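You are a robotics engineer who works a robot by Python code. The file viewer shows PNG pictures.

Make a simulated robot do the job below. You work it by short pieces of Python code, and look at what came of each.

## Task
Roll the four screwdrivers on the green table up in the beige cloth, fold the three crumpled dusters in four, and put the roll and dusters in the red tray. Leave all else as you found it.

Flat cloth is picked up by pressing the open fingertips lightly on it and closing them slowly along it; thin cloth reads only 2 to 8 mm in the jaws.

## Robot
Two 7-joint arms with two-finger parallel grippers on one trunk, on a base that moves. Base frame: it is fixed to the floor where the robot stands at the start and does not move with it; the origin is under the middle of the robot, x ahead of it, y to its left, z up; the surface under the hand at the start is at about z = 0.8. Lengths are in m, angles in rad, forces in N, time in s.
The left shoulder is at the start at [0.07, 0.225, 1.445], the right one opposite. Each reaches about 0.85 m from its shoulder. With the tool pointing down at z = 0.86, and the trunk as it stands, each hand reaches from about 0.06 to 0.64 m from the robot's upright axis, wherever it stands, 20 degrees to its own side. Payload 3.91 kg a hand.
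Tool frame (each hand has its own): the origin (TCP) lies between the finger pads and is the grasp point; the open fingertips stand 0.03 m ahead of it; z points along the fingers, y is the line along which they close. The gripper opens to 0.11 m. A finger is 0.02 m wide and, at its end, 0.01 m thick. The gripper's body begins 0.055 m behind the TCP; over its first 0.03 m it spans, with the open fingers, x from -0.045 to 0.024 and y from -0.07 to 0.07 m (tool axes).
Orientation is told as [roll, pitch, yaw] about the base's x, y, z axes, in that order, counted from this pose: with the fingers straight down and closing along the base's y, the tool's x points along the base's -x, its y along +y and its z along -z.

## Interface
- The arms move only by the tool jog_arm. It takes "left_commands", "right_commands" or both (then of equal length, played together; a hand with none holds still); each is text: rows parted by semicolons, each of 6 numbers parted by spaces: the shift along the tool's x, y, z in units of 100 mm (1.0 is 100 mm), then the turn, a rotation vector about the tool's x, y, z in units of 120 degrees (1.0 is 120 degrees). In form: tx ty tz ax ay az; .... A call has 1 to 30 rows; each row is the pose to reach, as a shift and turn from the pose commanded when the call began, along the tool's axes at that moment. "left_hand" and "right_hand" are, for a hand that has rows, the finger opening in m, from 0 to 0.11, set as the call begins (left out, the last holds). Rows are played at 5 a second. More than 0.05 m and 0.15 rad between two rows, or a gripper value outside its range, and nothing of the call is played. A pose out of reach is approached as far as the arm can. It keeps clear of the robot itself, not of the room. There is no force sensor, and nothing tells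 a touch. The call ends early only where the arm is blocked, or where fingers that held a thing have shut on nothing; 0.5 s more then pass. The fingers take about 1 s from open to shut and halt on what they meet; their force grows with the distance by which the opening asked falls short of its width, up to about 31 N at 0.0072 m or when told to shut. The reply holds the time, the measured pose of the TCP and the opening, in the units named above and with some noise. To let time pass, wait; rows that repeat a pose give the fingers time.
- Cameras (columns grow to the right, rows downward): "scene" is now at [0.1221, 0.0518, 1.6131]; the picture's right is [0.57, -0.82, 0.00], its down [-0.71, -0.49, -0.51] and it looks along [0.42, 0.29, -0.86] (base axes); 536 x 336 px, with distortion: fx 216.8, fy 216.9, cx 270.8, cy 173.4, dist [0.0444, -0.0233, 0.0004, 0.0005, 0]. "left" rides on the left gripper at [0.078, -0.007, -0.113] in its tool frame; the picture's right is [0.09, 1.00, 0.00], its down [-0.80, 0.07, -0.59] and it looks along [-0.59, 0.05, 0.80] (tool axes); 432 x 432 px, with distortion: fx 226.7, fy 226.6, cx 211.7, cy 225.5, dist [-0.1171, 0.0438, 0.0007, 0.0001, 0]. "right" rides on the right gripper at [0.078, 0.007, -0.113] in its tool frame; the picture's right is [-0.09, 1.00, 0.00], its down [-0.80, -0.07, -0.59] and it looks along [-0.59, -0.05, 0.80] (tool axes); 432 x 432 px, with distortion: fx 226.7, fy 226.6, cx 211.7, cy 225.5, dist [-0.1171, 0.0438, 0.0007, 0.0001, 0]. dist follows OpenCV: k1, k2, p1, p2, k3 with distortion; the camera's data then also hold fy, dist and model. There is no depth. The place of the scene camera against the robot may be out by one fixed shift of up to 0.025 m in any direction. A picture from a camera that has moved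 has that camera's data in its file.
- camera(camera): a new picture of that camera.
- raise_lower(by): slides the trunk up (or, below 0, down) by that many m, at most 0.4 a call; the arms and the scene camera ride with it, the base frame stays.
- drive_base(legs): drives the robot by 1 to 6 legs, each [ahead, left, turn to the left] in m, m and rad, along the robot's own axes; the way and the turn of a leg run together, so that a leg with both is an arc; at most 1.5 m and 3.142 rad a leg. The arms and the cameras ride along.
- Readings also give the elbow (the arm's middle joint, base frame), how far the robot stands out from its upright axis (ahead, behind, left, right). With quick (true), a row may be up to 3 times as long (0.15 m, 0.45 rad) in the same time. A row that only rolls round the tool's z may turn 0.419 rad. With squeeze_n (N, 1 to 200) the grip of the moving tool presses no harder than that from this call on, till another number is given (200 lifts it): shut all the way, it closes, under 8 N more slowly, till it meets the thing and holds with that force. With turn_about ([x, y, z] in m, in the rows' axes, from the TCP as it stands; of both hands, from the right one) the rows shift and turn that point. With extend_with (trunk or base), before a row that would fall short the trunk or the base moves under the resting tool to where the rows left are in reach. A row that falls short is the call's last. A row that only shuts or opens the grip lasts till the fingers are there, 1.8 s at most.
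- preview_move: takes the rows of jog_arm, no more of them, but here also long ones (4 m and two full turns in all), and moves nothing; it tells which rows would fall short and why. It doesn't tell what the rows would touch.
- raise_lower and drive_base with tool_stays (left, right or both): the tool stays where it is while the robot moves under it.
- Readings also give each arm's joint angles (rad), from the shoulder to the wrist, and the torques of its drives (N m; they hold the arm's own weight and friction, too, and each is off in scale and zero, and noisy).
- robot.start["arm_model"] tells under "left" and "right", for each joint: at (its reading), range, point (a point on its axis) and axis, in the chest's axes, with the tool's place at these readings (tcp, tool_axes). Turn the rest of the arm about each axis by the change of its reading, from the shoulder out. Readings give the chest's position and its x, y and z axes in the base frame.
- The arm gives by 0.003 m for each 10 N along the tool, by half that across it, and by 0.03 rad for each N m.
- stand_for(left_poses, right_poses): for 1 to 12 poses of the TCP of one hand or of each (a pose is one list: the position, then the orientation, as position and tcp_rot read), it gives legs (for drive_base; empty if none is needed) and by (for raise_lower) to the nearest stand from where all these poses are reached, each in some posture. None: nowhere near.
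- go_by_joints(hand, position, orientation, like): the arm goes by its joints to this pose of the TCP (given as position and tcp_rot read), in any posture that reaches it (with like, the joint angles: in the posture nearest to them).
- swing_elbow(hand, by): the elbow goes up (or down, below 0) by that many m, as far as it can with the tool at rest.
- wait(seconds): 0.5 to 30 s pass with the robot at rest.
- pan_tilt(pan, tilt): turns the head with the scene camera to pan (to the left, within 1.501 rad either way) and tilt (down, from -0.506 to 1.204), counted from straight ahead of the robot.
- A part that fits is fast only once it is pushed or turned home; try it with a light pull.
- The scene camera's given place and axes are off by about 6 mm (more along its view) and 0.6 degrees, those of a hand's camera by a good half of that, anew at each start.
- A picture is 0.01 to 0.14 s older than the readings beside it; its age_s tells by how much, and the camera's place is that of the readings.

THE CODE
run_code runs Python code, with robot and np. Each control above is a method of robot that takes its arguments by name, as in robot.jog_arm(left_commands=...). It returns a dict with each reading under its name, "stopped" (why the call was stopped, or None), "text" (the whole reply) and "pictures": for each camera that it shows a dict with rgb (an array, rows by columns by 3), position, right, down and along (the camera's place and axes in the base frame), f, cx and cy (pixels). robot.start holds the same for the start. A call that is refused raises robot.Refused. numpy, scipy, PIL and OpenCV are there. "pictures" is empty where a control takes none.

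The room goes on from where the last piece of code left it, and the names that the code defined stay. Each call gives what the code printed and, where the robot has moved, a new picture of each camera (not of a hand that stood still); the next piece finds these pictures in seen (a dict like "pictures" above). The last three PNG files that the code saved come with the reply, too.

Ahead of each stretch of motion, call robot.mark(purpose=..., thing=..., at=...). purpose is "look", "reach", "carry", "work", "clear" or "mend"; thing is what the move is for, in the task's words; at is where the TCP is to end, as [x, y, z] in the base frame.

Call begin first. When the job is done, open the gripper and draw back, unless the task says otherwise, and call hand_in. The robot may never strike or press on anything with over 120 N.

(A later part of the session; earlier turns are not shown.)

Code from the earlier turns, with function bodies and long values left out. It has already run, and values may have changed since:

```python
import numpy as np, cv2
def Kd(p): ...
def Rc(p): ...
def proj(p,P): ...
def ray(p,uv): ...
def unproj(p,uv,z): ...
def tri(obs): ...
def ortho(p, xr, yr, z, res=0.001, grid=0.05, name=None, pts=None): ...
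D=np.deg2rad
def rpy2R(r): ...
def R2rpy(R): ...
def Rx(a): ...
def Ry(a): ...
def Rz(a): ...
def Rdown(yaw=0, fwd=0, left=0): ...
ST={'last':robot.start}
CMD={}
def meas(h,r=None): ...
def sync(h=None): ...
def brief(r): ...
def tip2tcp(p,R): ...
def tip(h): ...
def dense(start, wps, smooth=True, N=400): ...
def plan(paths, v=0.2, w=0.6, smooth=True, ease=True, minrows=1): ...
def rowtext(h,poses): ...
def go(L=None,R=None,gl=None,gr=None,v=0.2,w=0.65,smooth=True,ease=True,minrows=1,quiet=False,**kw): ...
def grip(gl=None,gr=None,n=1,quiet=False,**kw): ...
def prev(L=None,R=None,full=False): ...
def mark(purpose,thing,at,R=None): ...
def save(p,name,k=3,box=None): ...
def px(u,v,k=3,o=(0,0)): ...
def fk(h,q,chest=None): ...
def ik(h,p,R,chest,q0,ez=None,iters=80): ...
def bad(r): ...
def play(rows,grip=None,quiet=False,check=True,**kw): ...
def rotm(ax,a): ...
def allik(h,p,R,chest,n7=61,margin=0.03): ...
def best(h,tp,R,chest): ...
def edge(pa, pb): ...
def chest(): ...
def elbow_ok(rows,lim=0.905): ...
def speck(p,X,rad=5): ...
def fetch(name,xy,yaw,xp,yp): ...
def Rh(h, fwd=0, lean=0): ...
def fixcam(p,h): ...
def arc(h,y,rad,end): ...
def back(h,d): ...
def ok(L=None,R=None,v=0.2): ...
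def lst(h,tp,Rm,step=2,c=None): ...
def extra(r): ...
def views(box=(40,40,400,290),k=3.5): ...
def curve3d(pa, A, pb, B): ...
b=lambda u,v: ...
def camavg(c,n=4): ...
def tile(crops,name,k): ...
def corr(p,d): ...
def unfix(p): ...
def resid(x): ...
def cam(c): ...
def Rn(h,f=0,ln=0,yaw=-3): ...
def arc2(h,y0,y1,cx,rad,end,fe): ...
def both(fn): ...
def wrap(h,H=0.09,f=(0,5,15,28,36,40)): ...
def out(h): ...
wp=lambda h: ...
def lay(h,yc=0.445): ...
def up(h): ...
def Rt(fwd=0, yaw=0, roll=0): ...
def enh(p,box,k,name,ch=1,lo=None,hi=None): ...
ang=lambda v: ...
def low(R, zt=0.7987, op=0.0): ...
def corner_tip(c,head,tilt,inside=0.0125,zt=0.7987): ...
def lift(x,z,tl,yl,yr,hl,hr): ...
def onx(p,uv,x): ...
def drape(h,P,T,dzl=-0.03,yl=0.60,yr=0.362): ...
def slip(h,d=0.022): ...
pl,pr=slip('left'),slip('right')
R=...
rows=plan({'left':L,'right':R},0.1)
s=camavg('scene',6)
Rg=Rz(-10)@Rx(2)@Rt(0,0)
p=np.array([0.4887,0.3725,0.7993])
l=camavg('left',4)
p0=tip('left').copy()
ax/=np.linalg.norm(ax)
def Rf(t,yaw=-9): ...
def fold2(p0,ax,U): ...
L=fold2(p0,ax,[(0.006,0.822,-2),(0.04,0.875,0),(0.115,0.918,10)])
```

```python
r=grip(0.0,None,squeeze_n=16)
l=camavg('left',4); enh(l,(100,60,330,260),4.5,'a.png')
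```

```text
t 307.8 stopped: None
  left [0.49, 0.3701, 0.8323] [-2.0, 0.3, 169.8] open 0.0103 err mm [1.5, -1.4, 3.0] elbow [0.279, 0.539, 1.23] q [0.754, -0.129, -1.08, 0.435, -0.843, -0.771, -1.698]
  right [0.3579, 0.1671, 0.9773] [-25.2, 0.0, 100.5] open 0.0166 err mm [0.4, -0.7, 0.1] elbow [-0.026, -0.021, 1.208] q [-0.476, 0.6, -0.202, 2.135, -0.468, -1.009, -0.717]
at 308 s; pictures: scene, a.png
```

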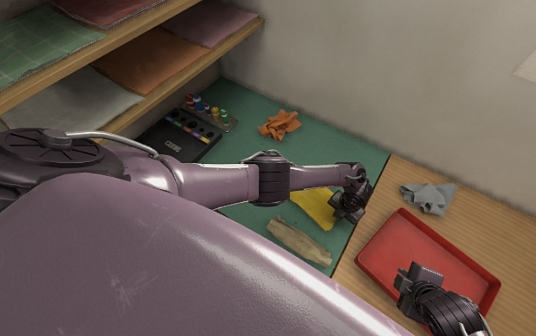

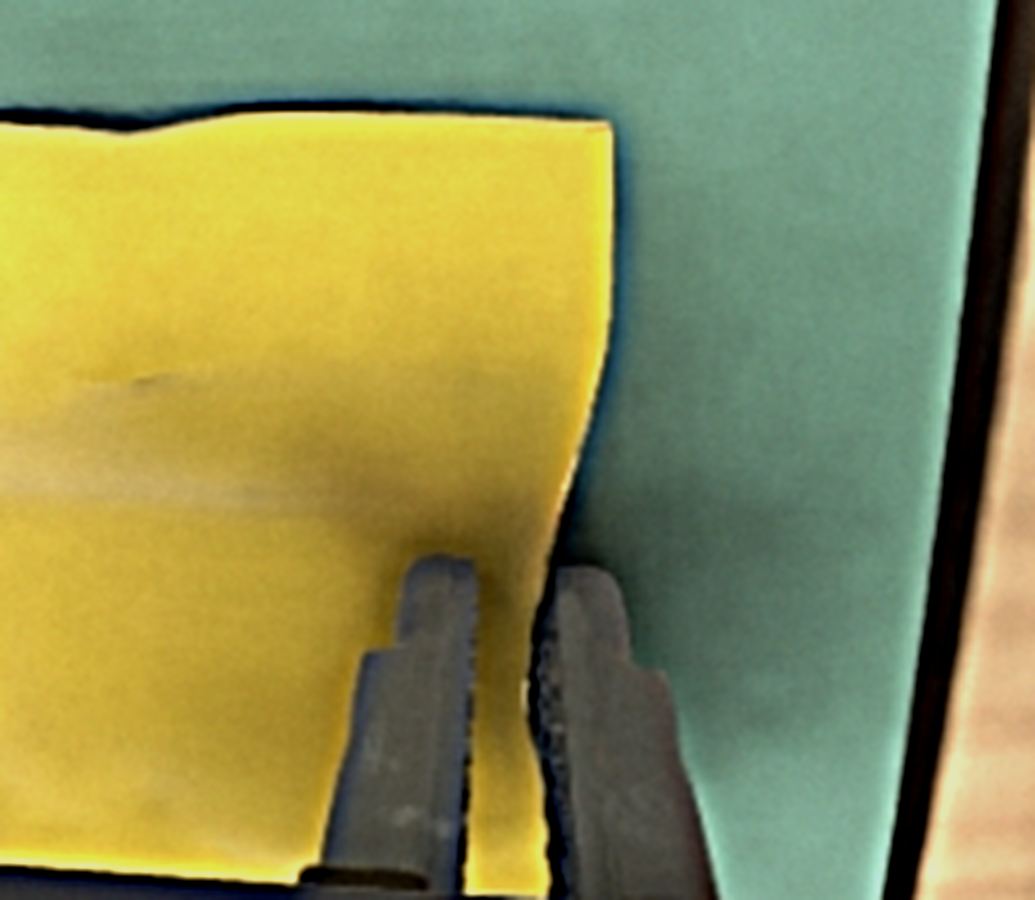

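```python
r=grip(0.0,None,n=4,squeeze_n=20)
l=camavg('left',4); enh(l,(130,100,300,250),6,'a.png')
```

```text
t 309.4 stopped: None
  left [0.4902, 0.3701, 0.8334] [-2.1, 0.4, 170.0] open 0.008 err mm [1.7, -1.4, 4.1] elbow [0.279, 0.54, 1.23] q [0.754, -0.127, -1.08, 0.442, -0.845, -0.773, -1.691]
  right [0.3579, 0.167, 0.9773] [-25.2, 0.0, 100.4] open 0.0166 err mm [0.4, -0.8, 0.1] elbow [-0.026, -0.021, 1.208] q [-0.475, 0.599, -0.201, 2.133, -0.469, -1.009, -0.716]
at 309 s; pictures: scene, a.png
```

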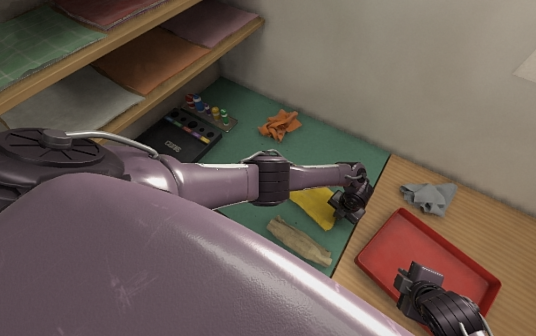

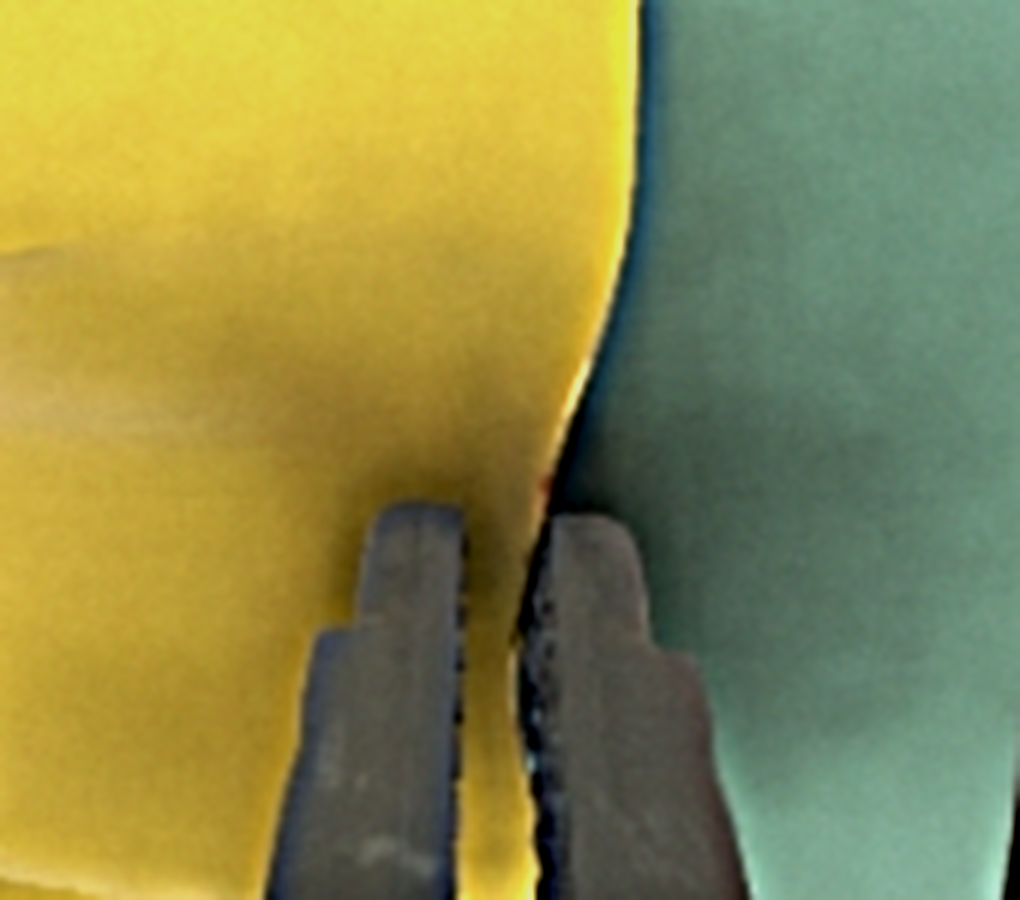

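```python
L=[(np.r_[p0[:2],0.806],Rf(-2)),(np.r_[(p0+ax*0.004)[:2],0.825],Rf(-2))]
go(L,v=0.03)
l=camavg('left',4); enh(l,(100,60,330,260),4.5,'a.png')
```

```text
t 310.9 stopped: None
  left [0.4891, 0.3743, 0.8558] [-2.0, 0.0, 170.8] open 0.0018 err mm [-0.2, -1.1, 0.8] elbow [0.279, 0.563, 1.226] q [0.744, -0.049, -1.058, 0.613, -0.965, -0.84, -1.566]
  right [0.3583, 0.167, 0.9772] [-25.2, 0.0, 100.5] open 0.0166 err mm [0.8, -0.8, 0.0] elbow [-0.027, -0.022, 1.208] q [-0.478, 0.6, -0.201, 2.135, -0.468, -1.009, -0.716]
at 311 s; pictures: scene, left, a.png
```

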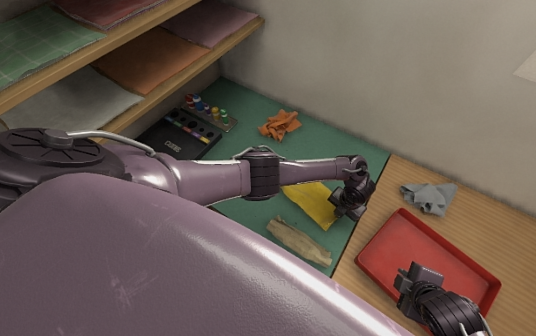

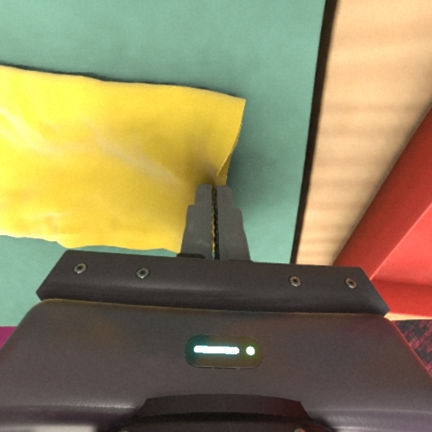

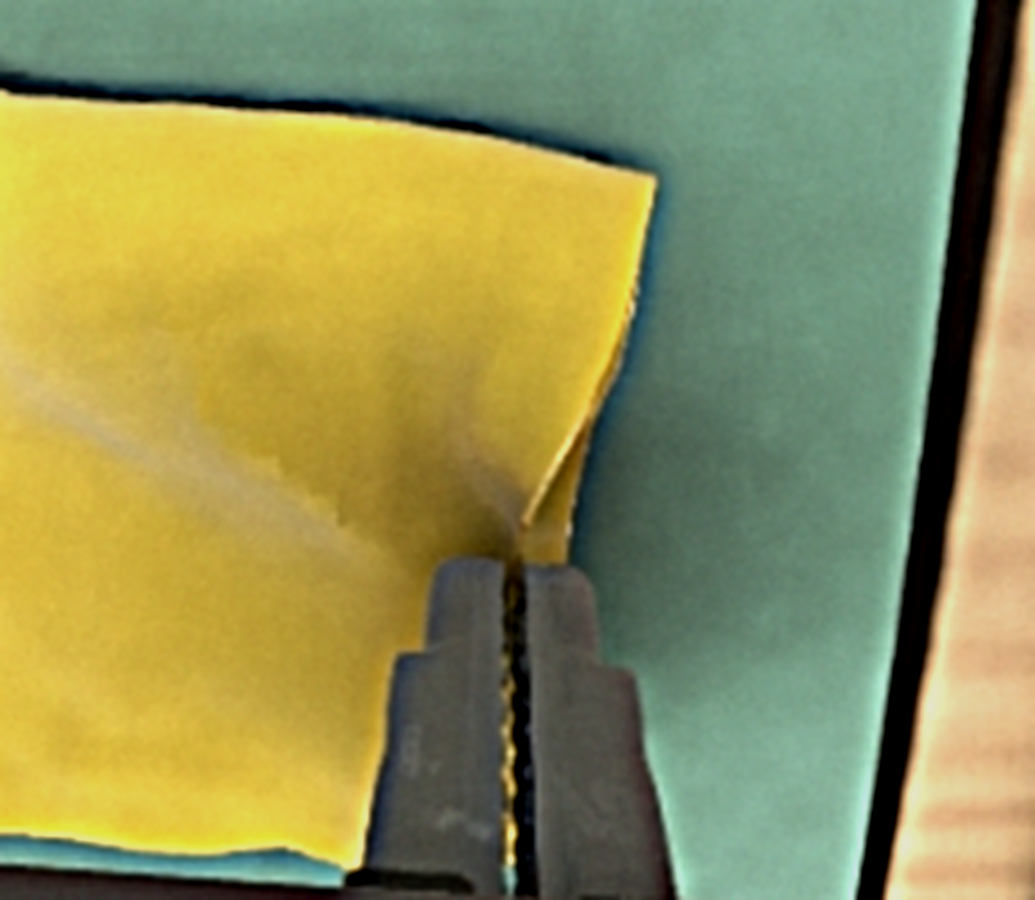

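```python
mark('mend','yellow duster',np.r_[(p0+ax*0.008)[:2],0.7985],Rf(-3))
go([(np.r_[(p0-ax*0.003)[:2],0.810],Rf(-2))],v=0.06,quiet=True)
go([(np.r_[(p0+ax*0.006)[:2],0.812],Rf(-3))],gl=0.056,minrows=4)
l=camavg('left',6); enh(l,(100,60,330,260),4.5,'a.png'); ortho(l,(0.42,0.58),(0.31,0.47),0.802,0.0002,0.01,'b.png'); print(tip('left'))
```

```text
t 313.3 stopped: None
  left [0.4896, 0.3756, 0.8426] [-2.8, 0.4, 170.8] open 0.0564 err mm [0.0, -1.2, 0.6] elbow [0.279, 0.554, 1.226] q [0.745, -0.077, -1.086, 0.546, -0.902, -0.813, -1.611]
  right [0.3583, 0.167, 0.9771] [-25.2, 0.0, 100.5] open 0.0166 err mm [0.8, -0.8, -0.1] elbow [-0.027, -0.022, 1.208] q [-0.478, 0.6, -0.202, 2.135, -0.468, -1.009, -0.717]
[0.48981729 0.37839505 0.812     ]
at 313 s; pictures: scene, left, a.png, b.png
```

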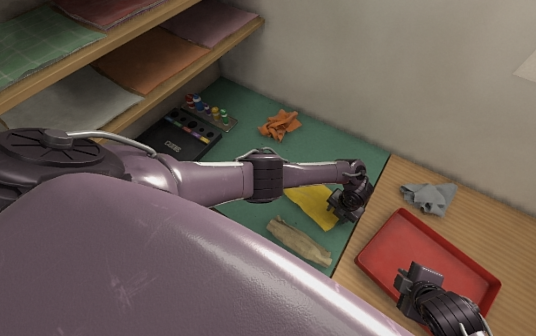

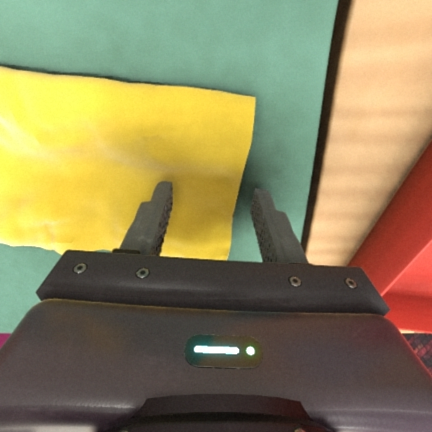

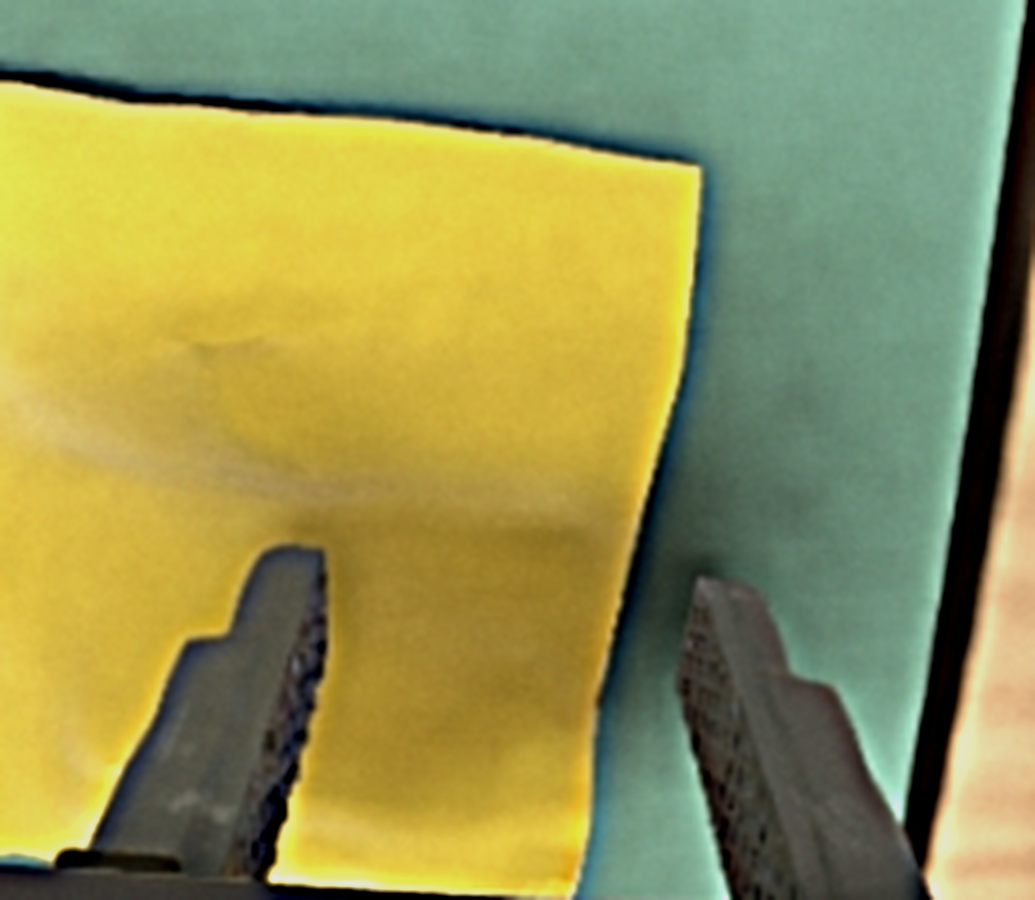

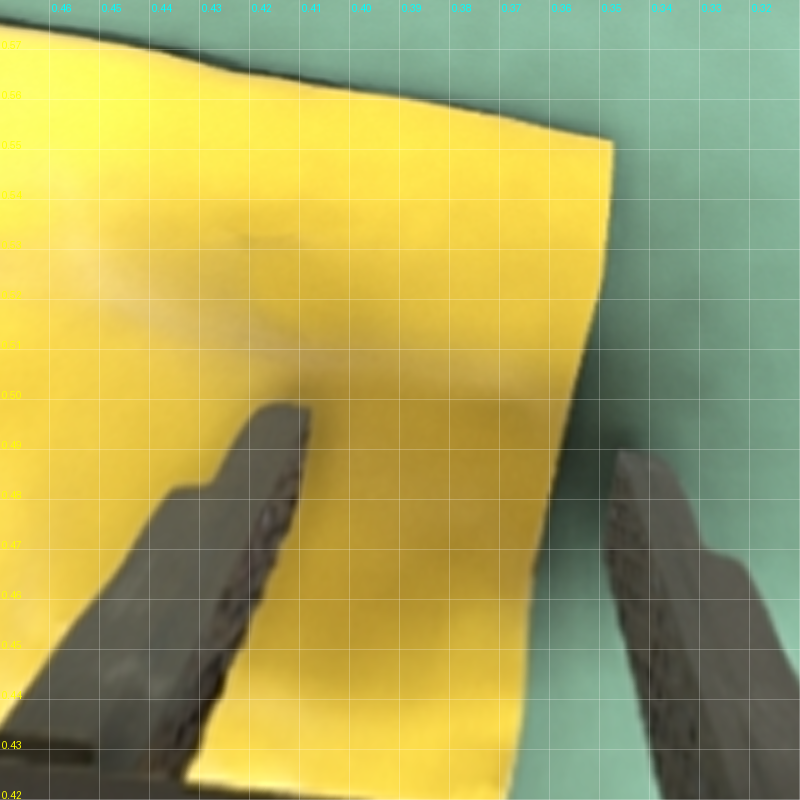

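```python
p0=np.array([0.4885,0.3755,0.7988])
go([(p0,Rf(-2.5))],v=0.04)
r=grip(0.028,None,squeeze_n=10)
l=camavg('left',4); enh(l,(100,60,330,260),4.5,'a.png')
```

```text
t 314.4 stopped: None
  left [0.4891, 0.3733, 0.8312] [-2.2, 0.0, 170.8] open 0.0561 err mm [0.8, -0.9, 2.4] elbow [0.279, 0.538, 1.231] q [0.757, -0.131, -1.082, 0.424, -0.845, -0.768, -1.684]
  right [0.3577, 0.1676, 0.9773] [-25.2, 0.0, 100.5] open 0.0166 err mm [0.2, -0.2, 0.1] elbow [-0.026, -0.021, 1.208] q [-0.476, 0.6, -0.202, 2.133, -0.468, -1.007, -0.717]
t 316.9 stopped: None
  left [0.4896, 0.3739, 0.8309] [-2.9, 0.2, 170.7] open 0.0265 err mm [1.3, -0.3, 2.1] elbow [0.279, 0.538, 1.231] q [0.756, -0.131, -1.091, 0.429, -0.841, -0.777, -1.677]
  right [0.3582, 0.1674, 0.9772] [-25.2, 0.0, 100.5] open 0.0166 err mm [0.7, -0.4, 0.0] elbow [-0.026, -0.021, 1.208] q [-0.476, 0.6, -0.201, 2.133, -0.469, -1.009, -0.716]
at 317 s; pictures: scene, left, a.png
```

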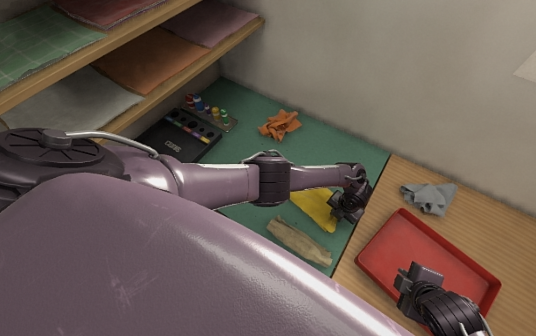

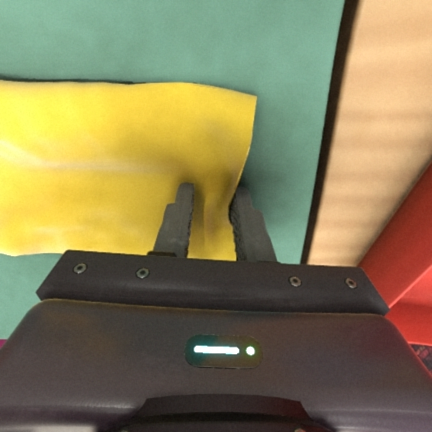

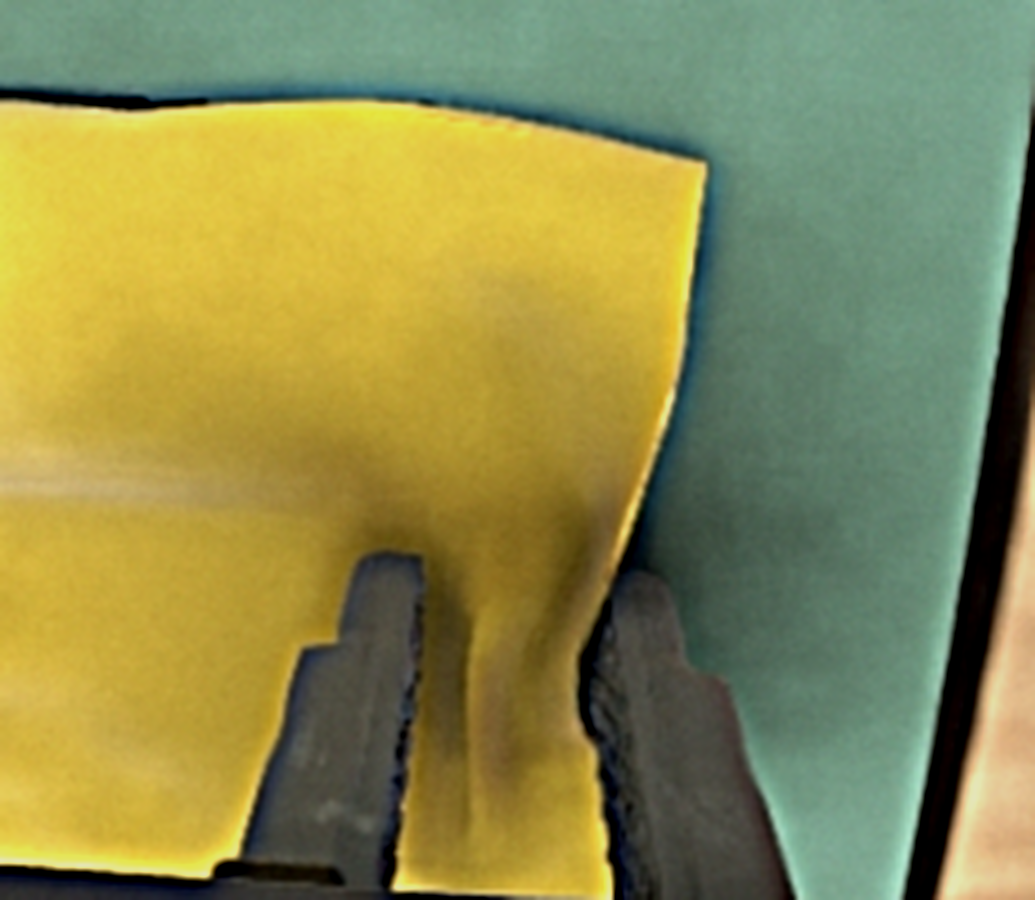

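```python
r=grip(0.0,None,squeeze_n=14)
l=camavg('left',4); enh(l,(130,100,300,250),6,'a.png')
L=[(np.r_[p0[:2],0.806],Rf(-2)),(np.r_[(p0+ax*0.006)[:2],0.828],Rf(-2))]
go(L,v=0.05)
l=camavg('left',4); enh(l,(100,60,330,260),4.5,'b.png')
```

```text
t 318.3 stopped: None
  left [0.4893, 0.3697, 0.8326] [-2.2, 0.3, 170.7] open 0.0078 err mm [1.0, -4.5, 3.8] elbow [0.279, 0.539, 1.231] q [0.756, -0.129, -1.087, 0.438, -0.846, -0.77, -1.676]
  right [0.3578, 0.1666, 0.9773] [-25.2, 0.0, 100.4] open 0.0166 err mm [0.3, -1.2, 0.1] elbow [-0.026, -0.021, 1.208] q [-0.475, 0.599, -0.202, 2.133, -0.468, -1.009, -0.717]
t 320.1 stopped: None
  left [0.4894, 0.3793, 0.8588] [-1.7, 0.2, 171.0] open 0.003 err mm [-0.1, -1.1, 0.8] elbow [0.279, 0.57, 1.225] q [0.742, -0.023, -1.065, 0.651, -0.986, -0.833, -1.538]
  right [0.3584, 0.1672, 0.9772] [-25.2, 0.0, 100.5] open 0.0166 err mm [0.9, -0.6, 0.0] elbow [-0.027, -0.022, 1.208] q [-0.478, 0.6, -0.201, 2.135, -0.468, -1.007, -0.716]
at 320 s; pictures: scene, left, a.png, b.png
```

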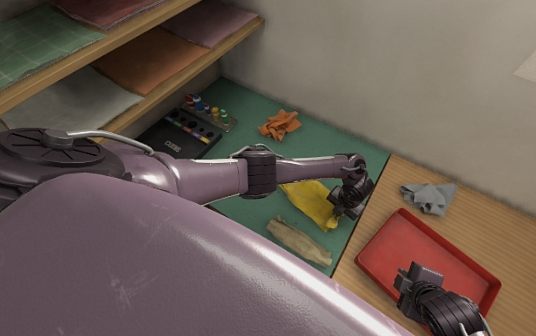

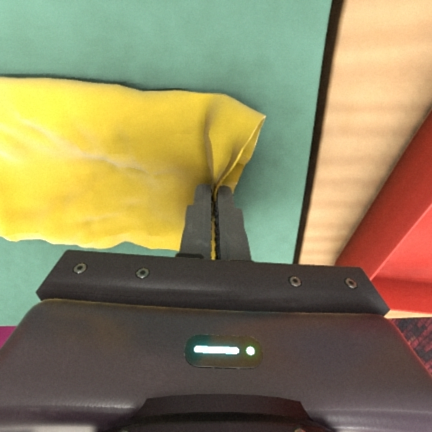

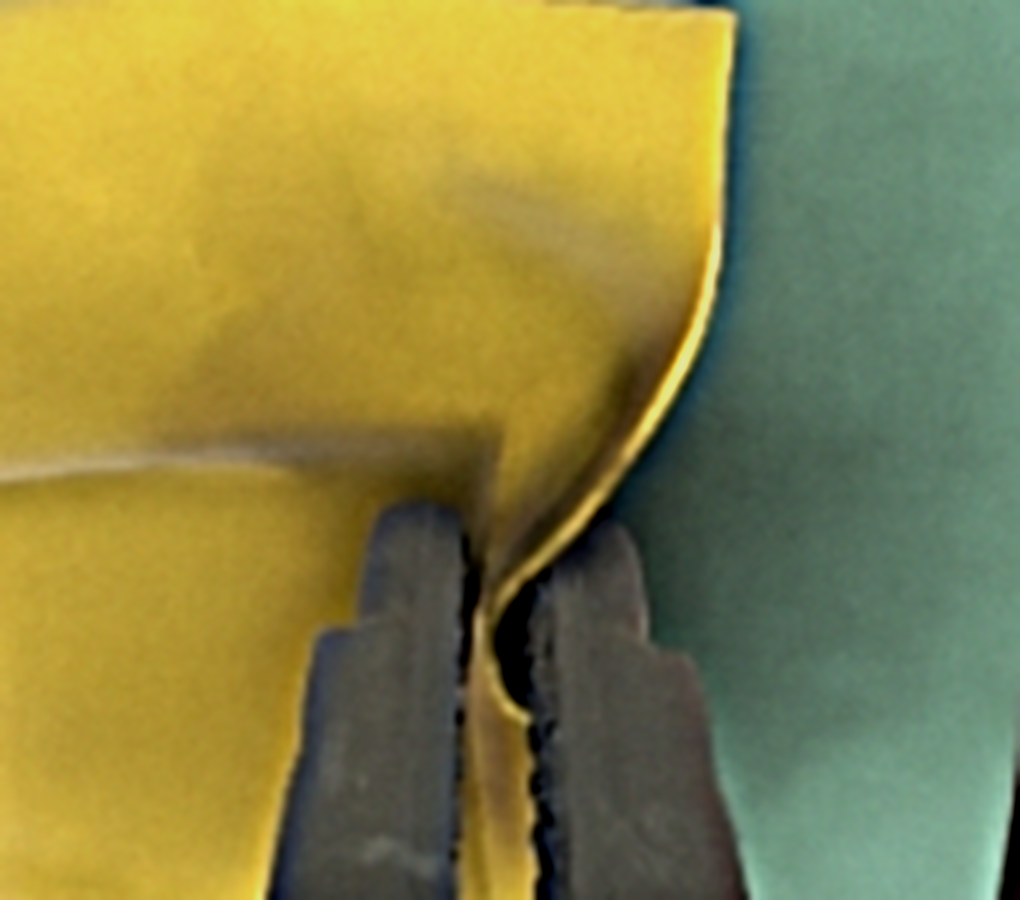

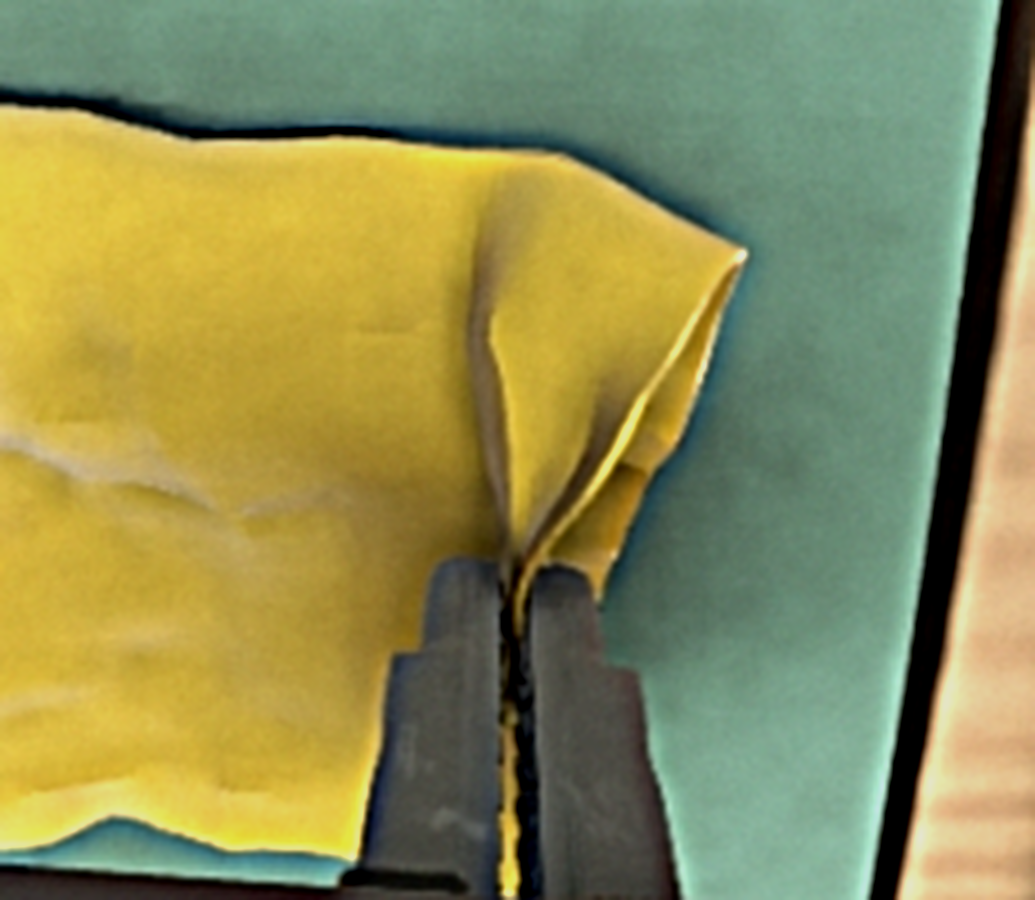

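```python
s=camavg('scene',10); enh(s,(290,170,380,245),11,'a.png'); r=camavg('right',8); enh(r,(110,170,260,270),7,'b.png'); l=camavg('left',10); enh(l,(190,90,290,200),9,'c.png')
```

```text
at 320 s; pictures: a.png, b.png, c.png
```

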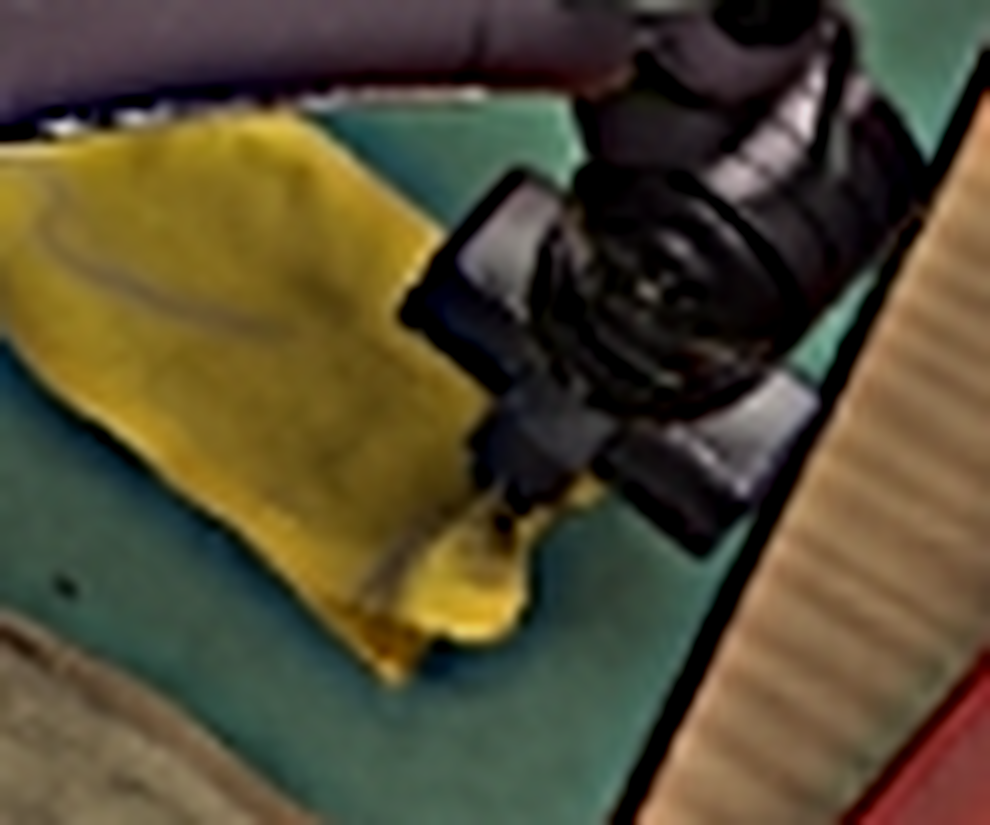

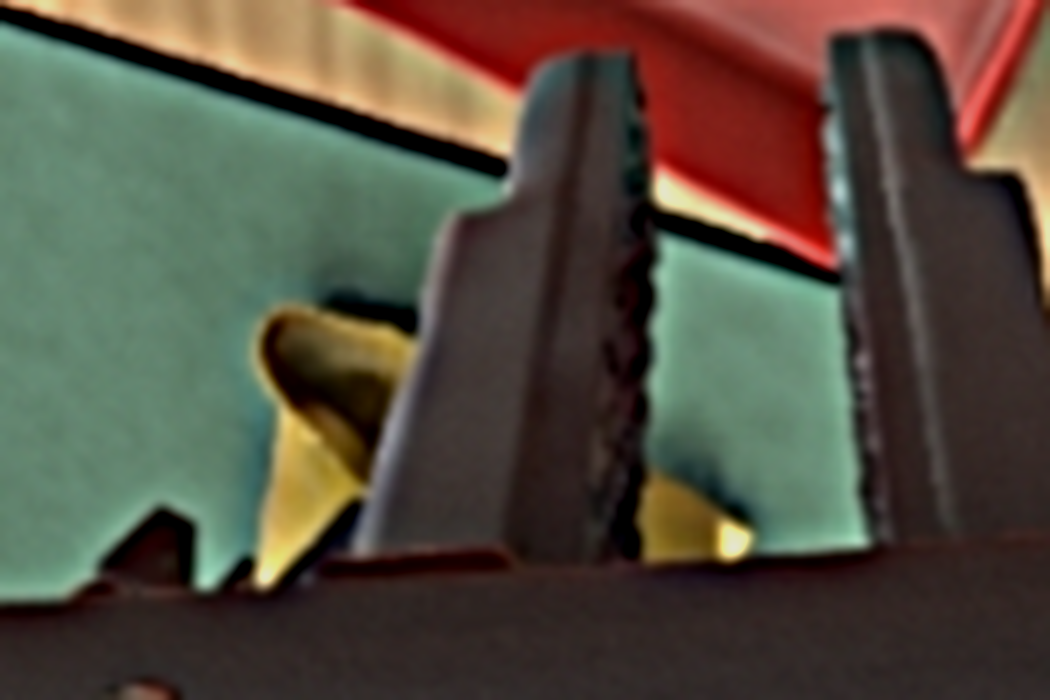

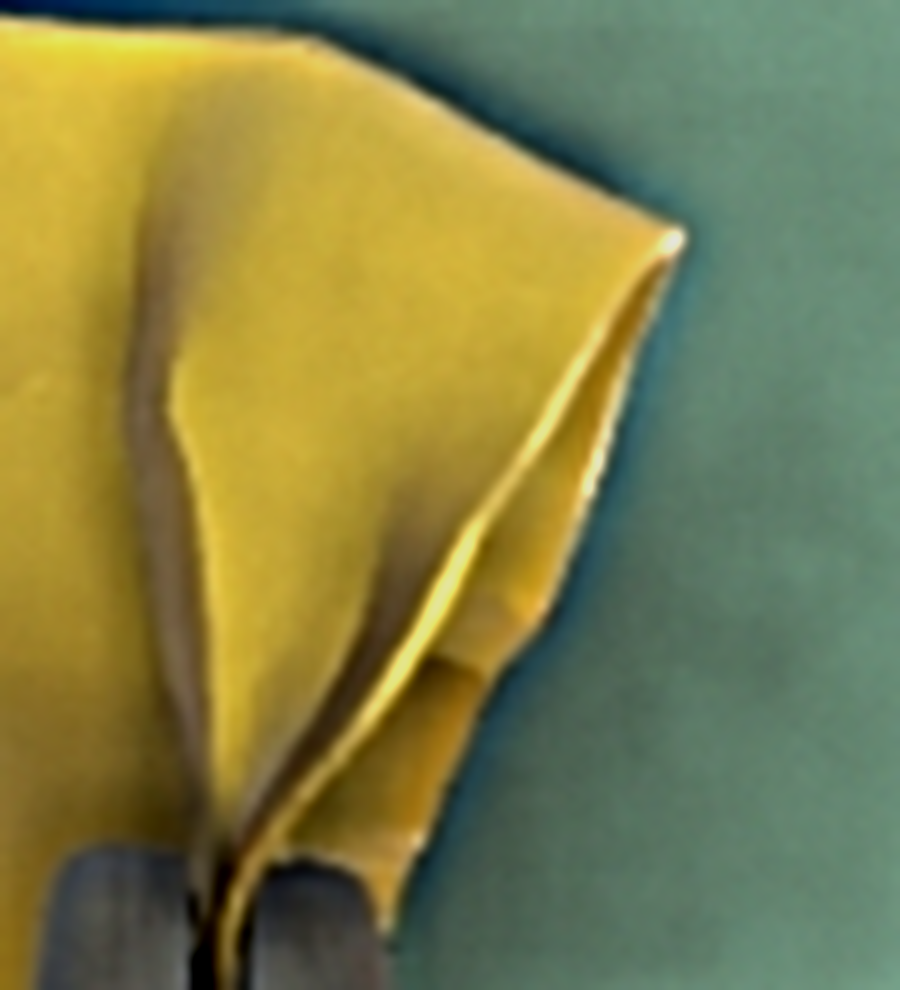

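```python
mark('mend','yellow duster',(0.53,0.39,0.88),Rf(10))
pp=tip('left').copy()
go([(np.r_[(p0-ax*0.001)[:2],0.815],Rf(-2))],v=0.06,quiet=True)
grip(0.03,None,squeeze_n=14,quiet=True)
RL=Rt(28,-100,180)
print(RL.round(2))
L=[(np.r_[(p0-ax*0.001)[:2],0.85],Rf(0)),((0.535,0.39,0.875),Rt(15,-100,135)),((0.548,0.385,0.865),RL)]
R=[((0.385,0.24,0.93),Rt(18,20,-110)),((0.405,0.31,0.89),Rt(8,30,-150)),((0.42,0.365,0.865),Rt(0,35,-180))]
print(ok(L,R))
for y,hd,tl in [(0.575,75,45),(0.575,60,45),(0.575,75,30),(0.63,75,50)]:
    for by in [0.37,0.42]:
        c=chest().copy(); c[1]=by
        print(y,hd,tl,by,[best('right',np.array([0.475,y,0.825]),Rt(tl,hd,ro),c) for ro in (0,-90,-180)])
```

```text
[[ 0.15  0.98 -0.08]
 [ 0.87 -0.17 -0.46]
 [-0.47  0.   -0.88]]
OK
0.575 75 45 0.37 ['m0.19 z1.23', 'm0.20 z1.22', 'm0.19 z1.23']
0.575 75 45 0.42 ['m0.42 z1.21', 'm0.41 z1.21', 'm0.41 z1.23']
0.575 60 45 0.37 ['m0.28 z1.21', 'm0.28 z1.19', 'm0.28 z1.20']
0.575 60 45 0.42 ['m0.47 z1.20', 'm0.46 z1.20', 'm0.47 z1.19']
0.575 75 30 0.37 ['   --   ', '   --   ', '   --   ']
0.575 75 30 0.42 ['m0.29 z1.22', 'm0.29 z1.24', 'm0.29 z1.23']
0.63 75 50 0.37 ['   --   ', '   --   ', '   --   ']
0.63 75 50 0.42 ['m0.17 z1.22', 'm0.17 z1.22', 'm0.17 z1.22']
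at 322 s; pictures: scene, left
```

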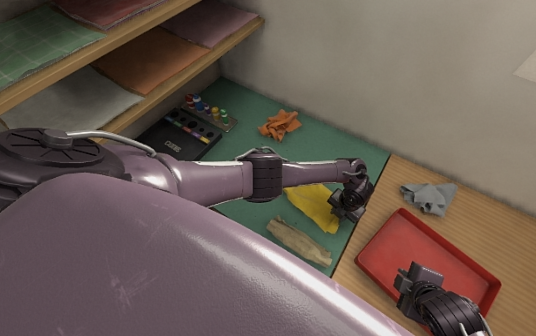

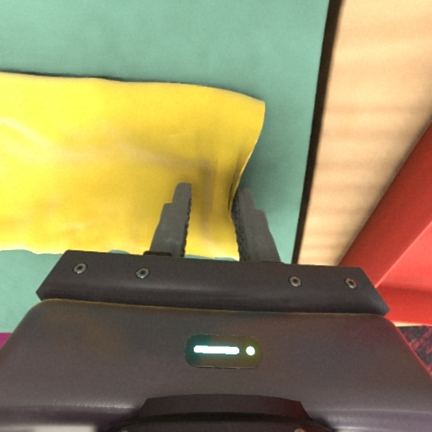

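```python
def tandem(tl):
    RR=Rt(tl,35,-180)
    L=[(np.r_[(p0-ax*0.001)[:2],0.85],Rf(0)),((0.53,0.372,0.862),Rf(-1)),((0.542,0.362,0.84),Rf(-2)),((0.542,0.358,0.799),Rf(-2))]
    R=[((0.38,0.22,0.94),Rt(22,15,-105)),((0.39,0.28,0.91),Rt(tl+5,28,-145)),((0.42,0.37,0.85),RR),((0.43,0.385,0.80),RR)]
    return L,R
for tl in [0,6,12,20,30]:
    print(tl,ok(*tandem(tl)))
```

```text
0 [13] left hand would fall short: row 12, 13 (row 12: the arm would meet the robot's body; short by 0.032 m and 0.0 rad; the last pose is in reach with the 
6 [13] left hand would fall short: row 11, 12, 13 (row 11: the arm would meet the robot's body; short by 0.004 m and 0.0 rad; the last pose is in reach with 
12 [13] left hand would fall short: row 11, 12, 13 (row 11: the arm would meet the robot's body; short by 0.004 m and 0.0 rad; the last pose is in reach with 
20 [13] left hand would fall short: row 11, 12, 13 (row 11: the arm would meet the robot's body; short by 0.004 m and 0.0 rad; the last pose is in reach with 
30 [14] left hand would fall short: row 12, 13, 14 (row 12: the arm would meet the robot's body; short by 0.004 m and 0.0 rad; the last pose is in reach with
at 322 s; pictures: scene
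```

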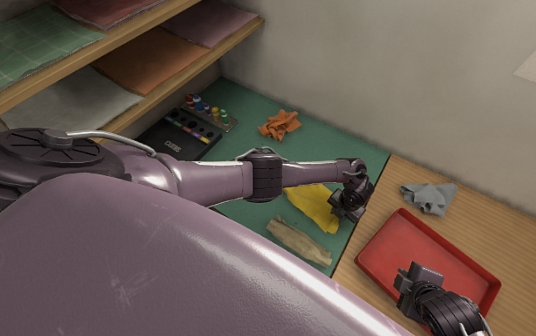

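```python
L=[(np.r_[(p0-ax*0.001)[:2],0.85],Rf(0)),((0.45,0.385,0.872),Rt(6,15)),((0.42,0.385,0.865),Rt(8,35))]
R=[((0.41,0.17,0.945),Rt(28,35,-65)),((0.49,0.20,0.92),Rt(34,70,-30)),((0.555,0.285,0.885),Rt(38,105,0))]
print(ok(L,R))
for cz in [1.44,1.38,1.34]:
    c=np.r_[chest()[:2],cz]
    print(cz,[(hd,tl,best('right',np.array([0.54,0.36,0.806]),Rt(tl,hd),c)) for hd,tl in [(125,38),(110,38),(100,38),(110,25)]],best('left',np.array([0.43,0.385,0.8]),Rt(8,35),c))
```

```text
OK
1.44 [(125, 38, '   --   '), (110, 38, '   --   '), (100, 38, '   --   '), (110, 25, '   --   ')] m0.53 z1.20
1.38 [(125, 38, '   --   '), (110, 38, 'm0.11 z1.21'), (100, 38, 'm0.48 z1.23'), (110, 25, 'm0.32 z1.24')] m0.53 z1.11
1.34 [(125, 38, '   --   '), (110, 38, 'm0.35 z1.22'), (100, 38, 'm0.48 z1.22'), (110, 25, 'm0.37 z1.24')] m0.47 z1.05
at 322 s; pictures: scene
```

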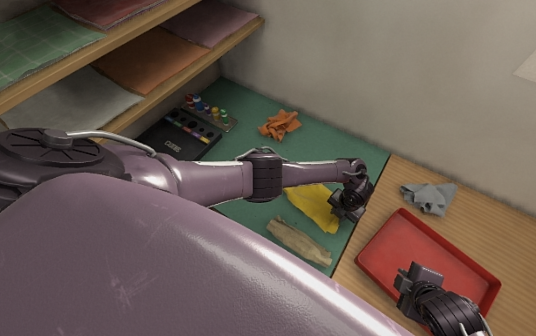

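```python
L=[(np.r_[(p0-ax*0.001)[:2],0.86],Rf(0)),((0.45,0.385,0.915),Rt(6,15)),((0.415,0.385,0.94),Rt(8,35))]
R=[((0.41,0.17,0.95),Rt(28,35,-65)),((0.49,0.21,0.955),Rt(34,70,-30)),((0.548,0.31,0.945),Rt(36,103,0))]
print(ok(L,R))
mark('reach','yellow duster',(0.415,0.385,0.86),L[-1][1])
go(L,R,gl=0.052,gr=0.052,v=0.2,w=0.7)
r=robot.raise_lower(by=-0.08); ST['last']=r; sync(); brief(r)
l=camavg('left',6); r=camavg('right',6); l1,r1=l,r
ortho(l,(0.38,0.60),(0.30,0.50),0.802,0.00025,0.01,'a.png'); ortho(r,(0.38,0.60),(0.30,0.50),0.802,0.00025,0.01,'b.png')
```

```text
OK
t 327.5 stopped: None
  left [0.411, 0.3824, 0.9703] [0.0, 7.9, -145.0] open 0.052 err mm [-0.6, -0.2, 0.6] elbow [0.137, 0.565, 1.147] q [0.166, -0.072, -0.44, 1.503, -1.26, -1.691, -0.834]
  right [0.5538, 0.2934, 0.9703] [0.2, 36.0, -76.5] open 0.0515 err mm [1.8, 0.6, 1.0] elbow [0.33, 0.067, 1.309] q [1.105, 0.33, -1.504, 0.759, -1.091, 0.389, -3.0]
t 329.0 stopped: None
  left [0.411, 0.382, 0.8912] [0.1, 8.0, -145.1] open 0.052 err mm [0.0, 0.0, 0.0] elbow [0.137, 0.567, 1.068] q [0.168, -0.065, -0.447, 1.503, -1.243, -1.682, -0.843]
  right [0.5531, 0.294, 0.8904] [0.1, 36.0, -76.6] open 0.0515 err mm [0.0, 0.0, 0.0] elbow [0.331, 0.068, 1.23] q [1.103, 0.326, -1.511, 0.754, -1.086, 0.393, -2.998]
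at 329 s; pictures: scene, right, left, a.png, b.png
```

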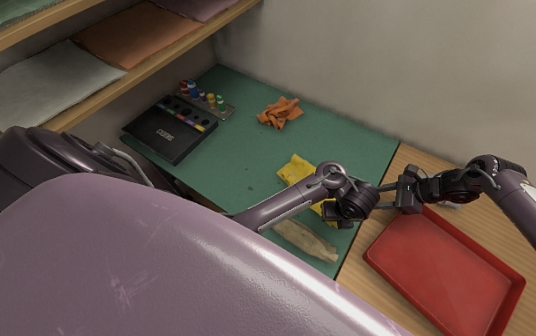

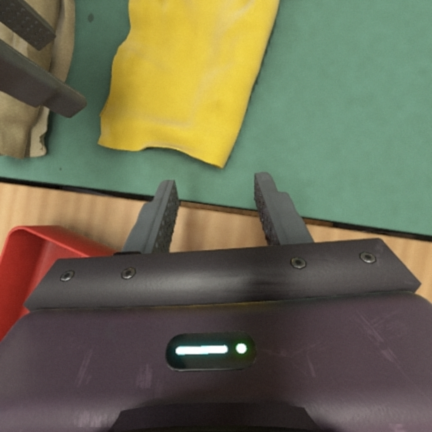

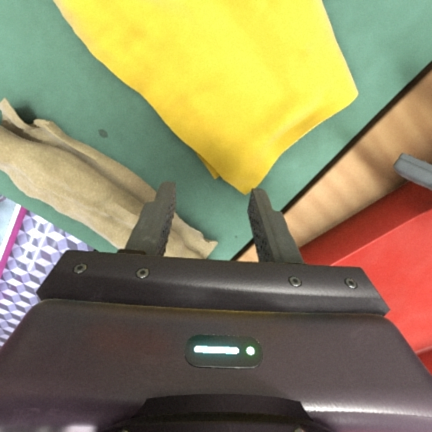

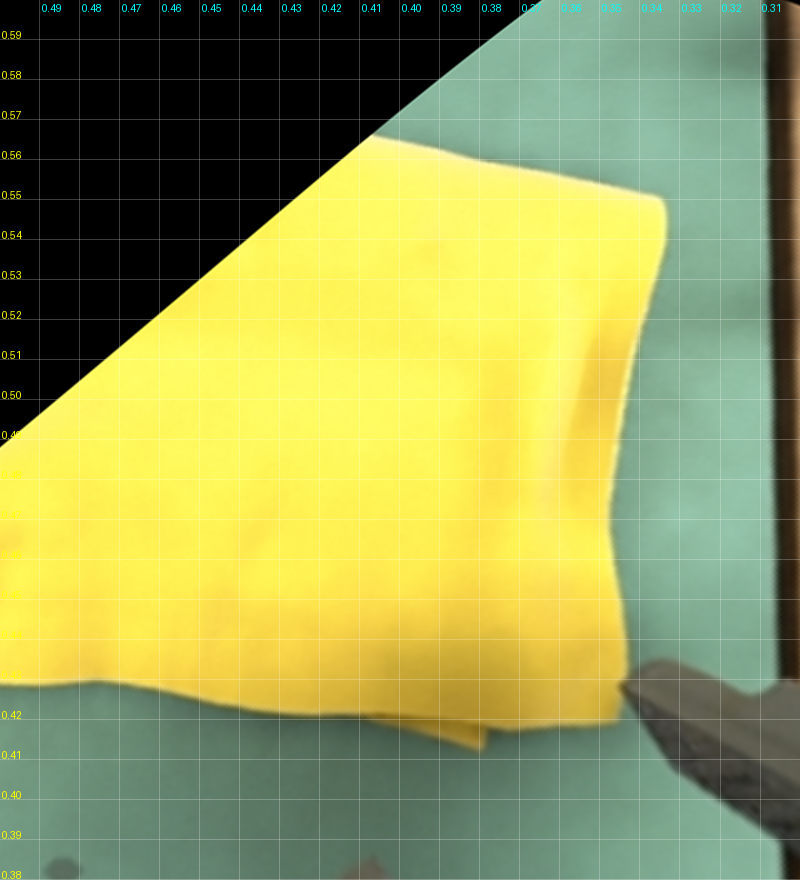

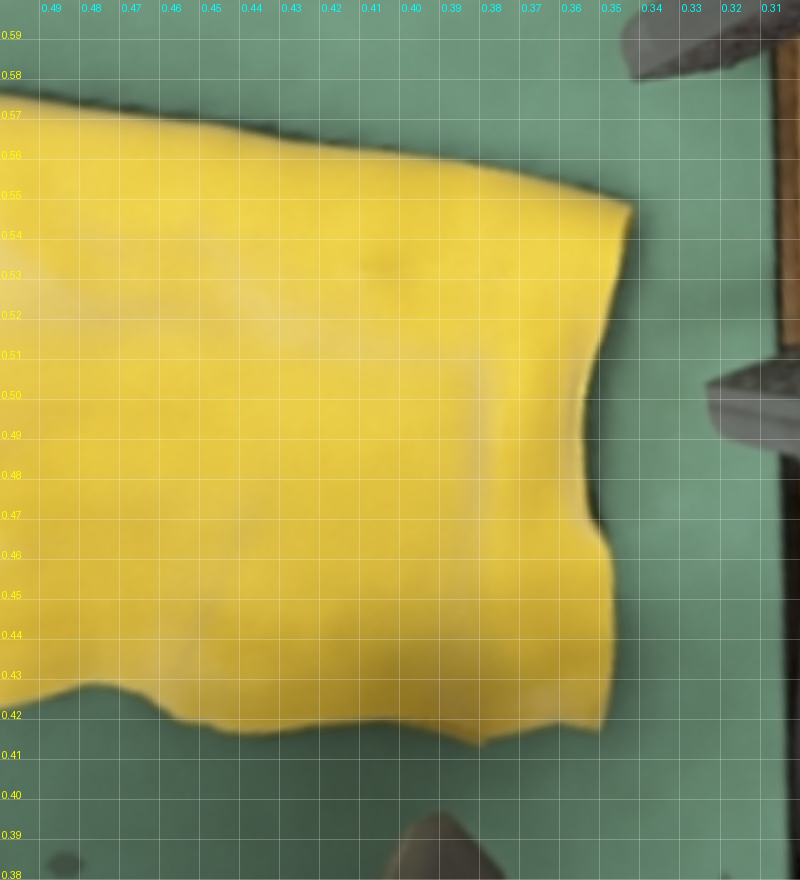

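```python
print(tip('left'), tip('right'), chest())
s=camavg('scene',6); ortho(s,(0.36,0.68),(0.30,0.72),0.802,0.0004,0.02,'a.png')
def u2(a): return np.array([np.cos(D(a)),np.sin(D(a)),0.0])
RL=Rt(-1,30); pA=np.array([0.4243,0.3855,0.7990])
RR=Rt(36,102); pB=np.array([0.543,0.369,low(RR,0.7992)])
st=pA-0.030*u2(76)
L=[(st+[0,0,0.025],RL),(st+[0,0,0.0025],RL),(st+0.008*u2(76)+[0,0,0.0008],RL),(pA+[0,0,0.0004],RL)]
R=[(pB+[0.006,-0.04,0.045],RR),(pB+[0.003,-0.02,0.03],RR),(pB+[0.002,-0.012,0.02],RR),(pB,RR)]
print(ok(L,R))
for hd,tl in [(102,42),(108,42),(102,48)]:
    R2=Rt(tl,hd); print(hd,tl,ok(L,[(p,R2) for p,_ in R]))
```

```text
[0.41446895 0.38434413 0.86149358] [0.54907496 0.31116016 0.86612392] [0.0056 0.3684 1.3596]
OK
102 42 OK
108 42 OK
102 48 OK
at 329 s; pictures: scene, a.png
```

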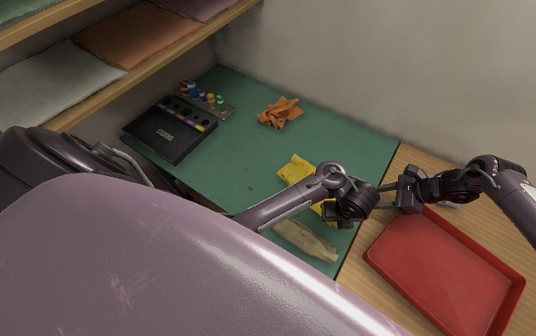

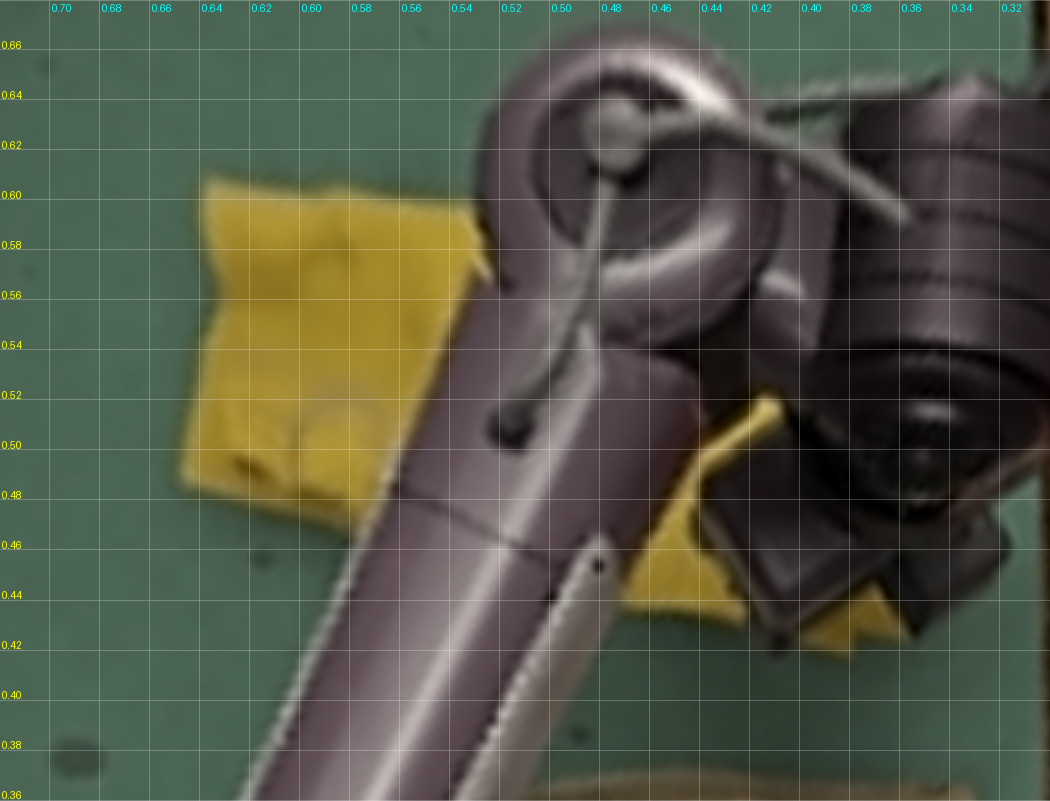

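```python
mark('reach','yellow duster',pA,RL)
go(L,R,gr=0.042,v=0.06)
l=camavg('left',6); r=camavg('right',6)
enh(l,(100,60,330,260),4.5,'a.png'); enh(r,(60,60,330,260),4,'b.png')
```

```text
t 331.7 stopped: None
  left [0.4235, 0.3854, 0.8299] [0.0, -1.1, -149.9] open 0.0517 err mm [-1.3, -0.4, 0.5] elbow [0.174, 0.587, 1.077] q [0.297, 0.007, -0.503, 1.229, -1.143, -1.391, -1.002]
  right [0.547, 0.35, 0.832] [-0.4, 36.3, -78.3] open 0.0416 err mm [0.3, -1.8, 2.7] elbow [0.336, 0.134, 1.218] q [1.107, 0.099, -1.915, 0.56, -0.721, 0.642, -2.697]
at 332 s; pictures: scene, right, left, a.png, b.png
```

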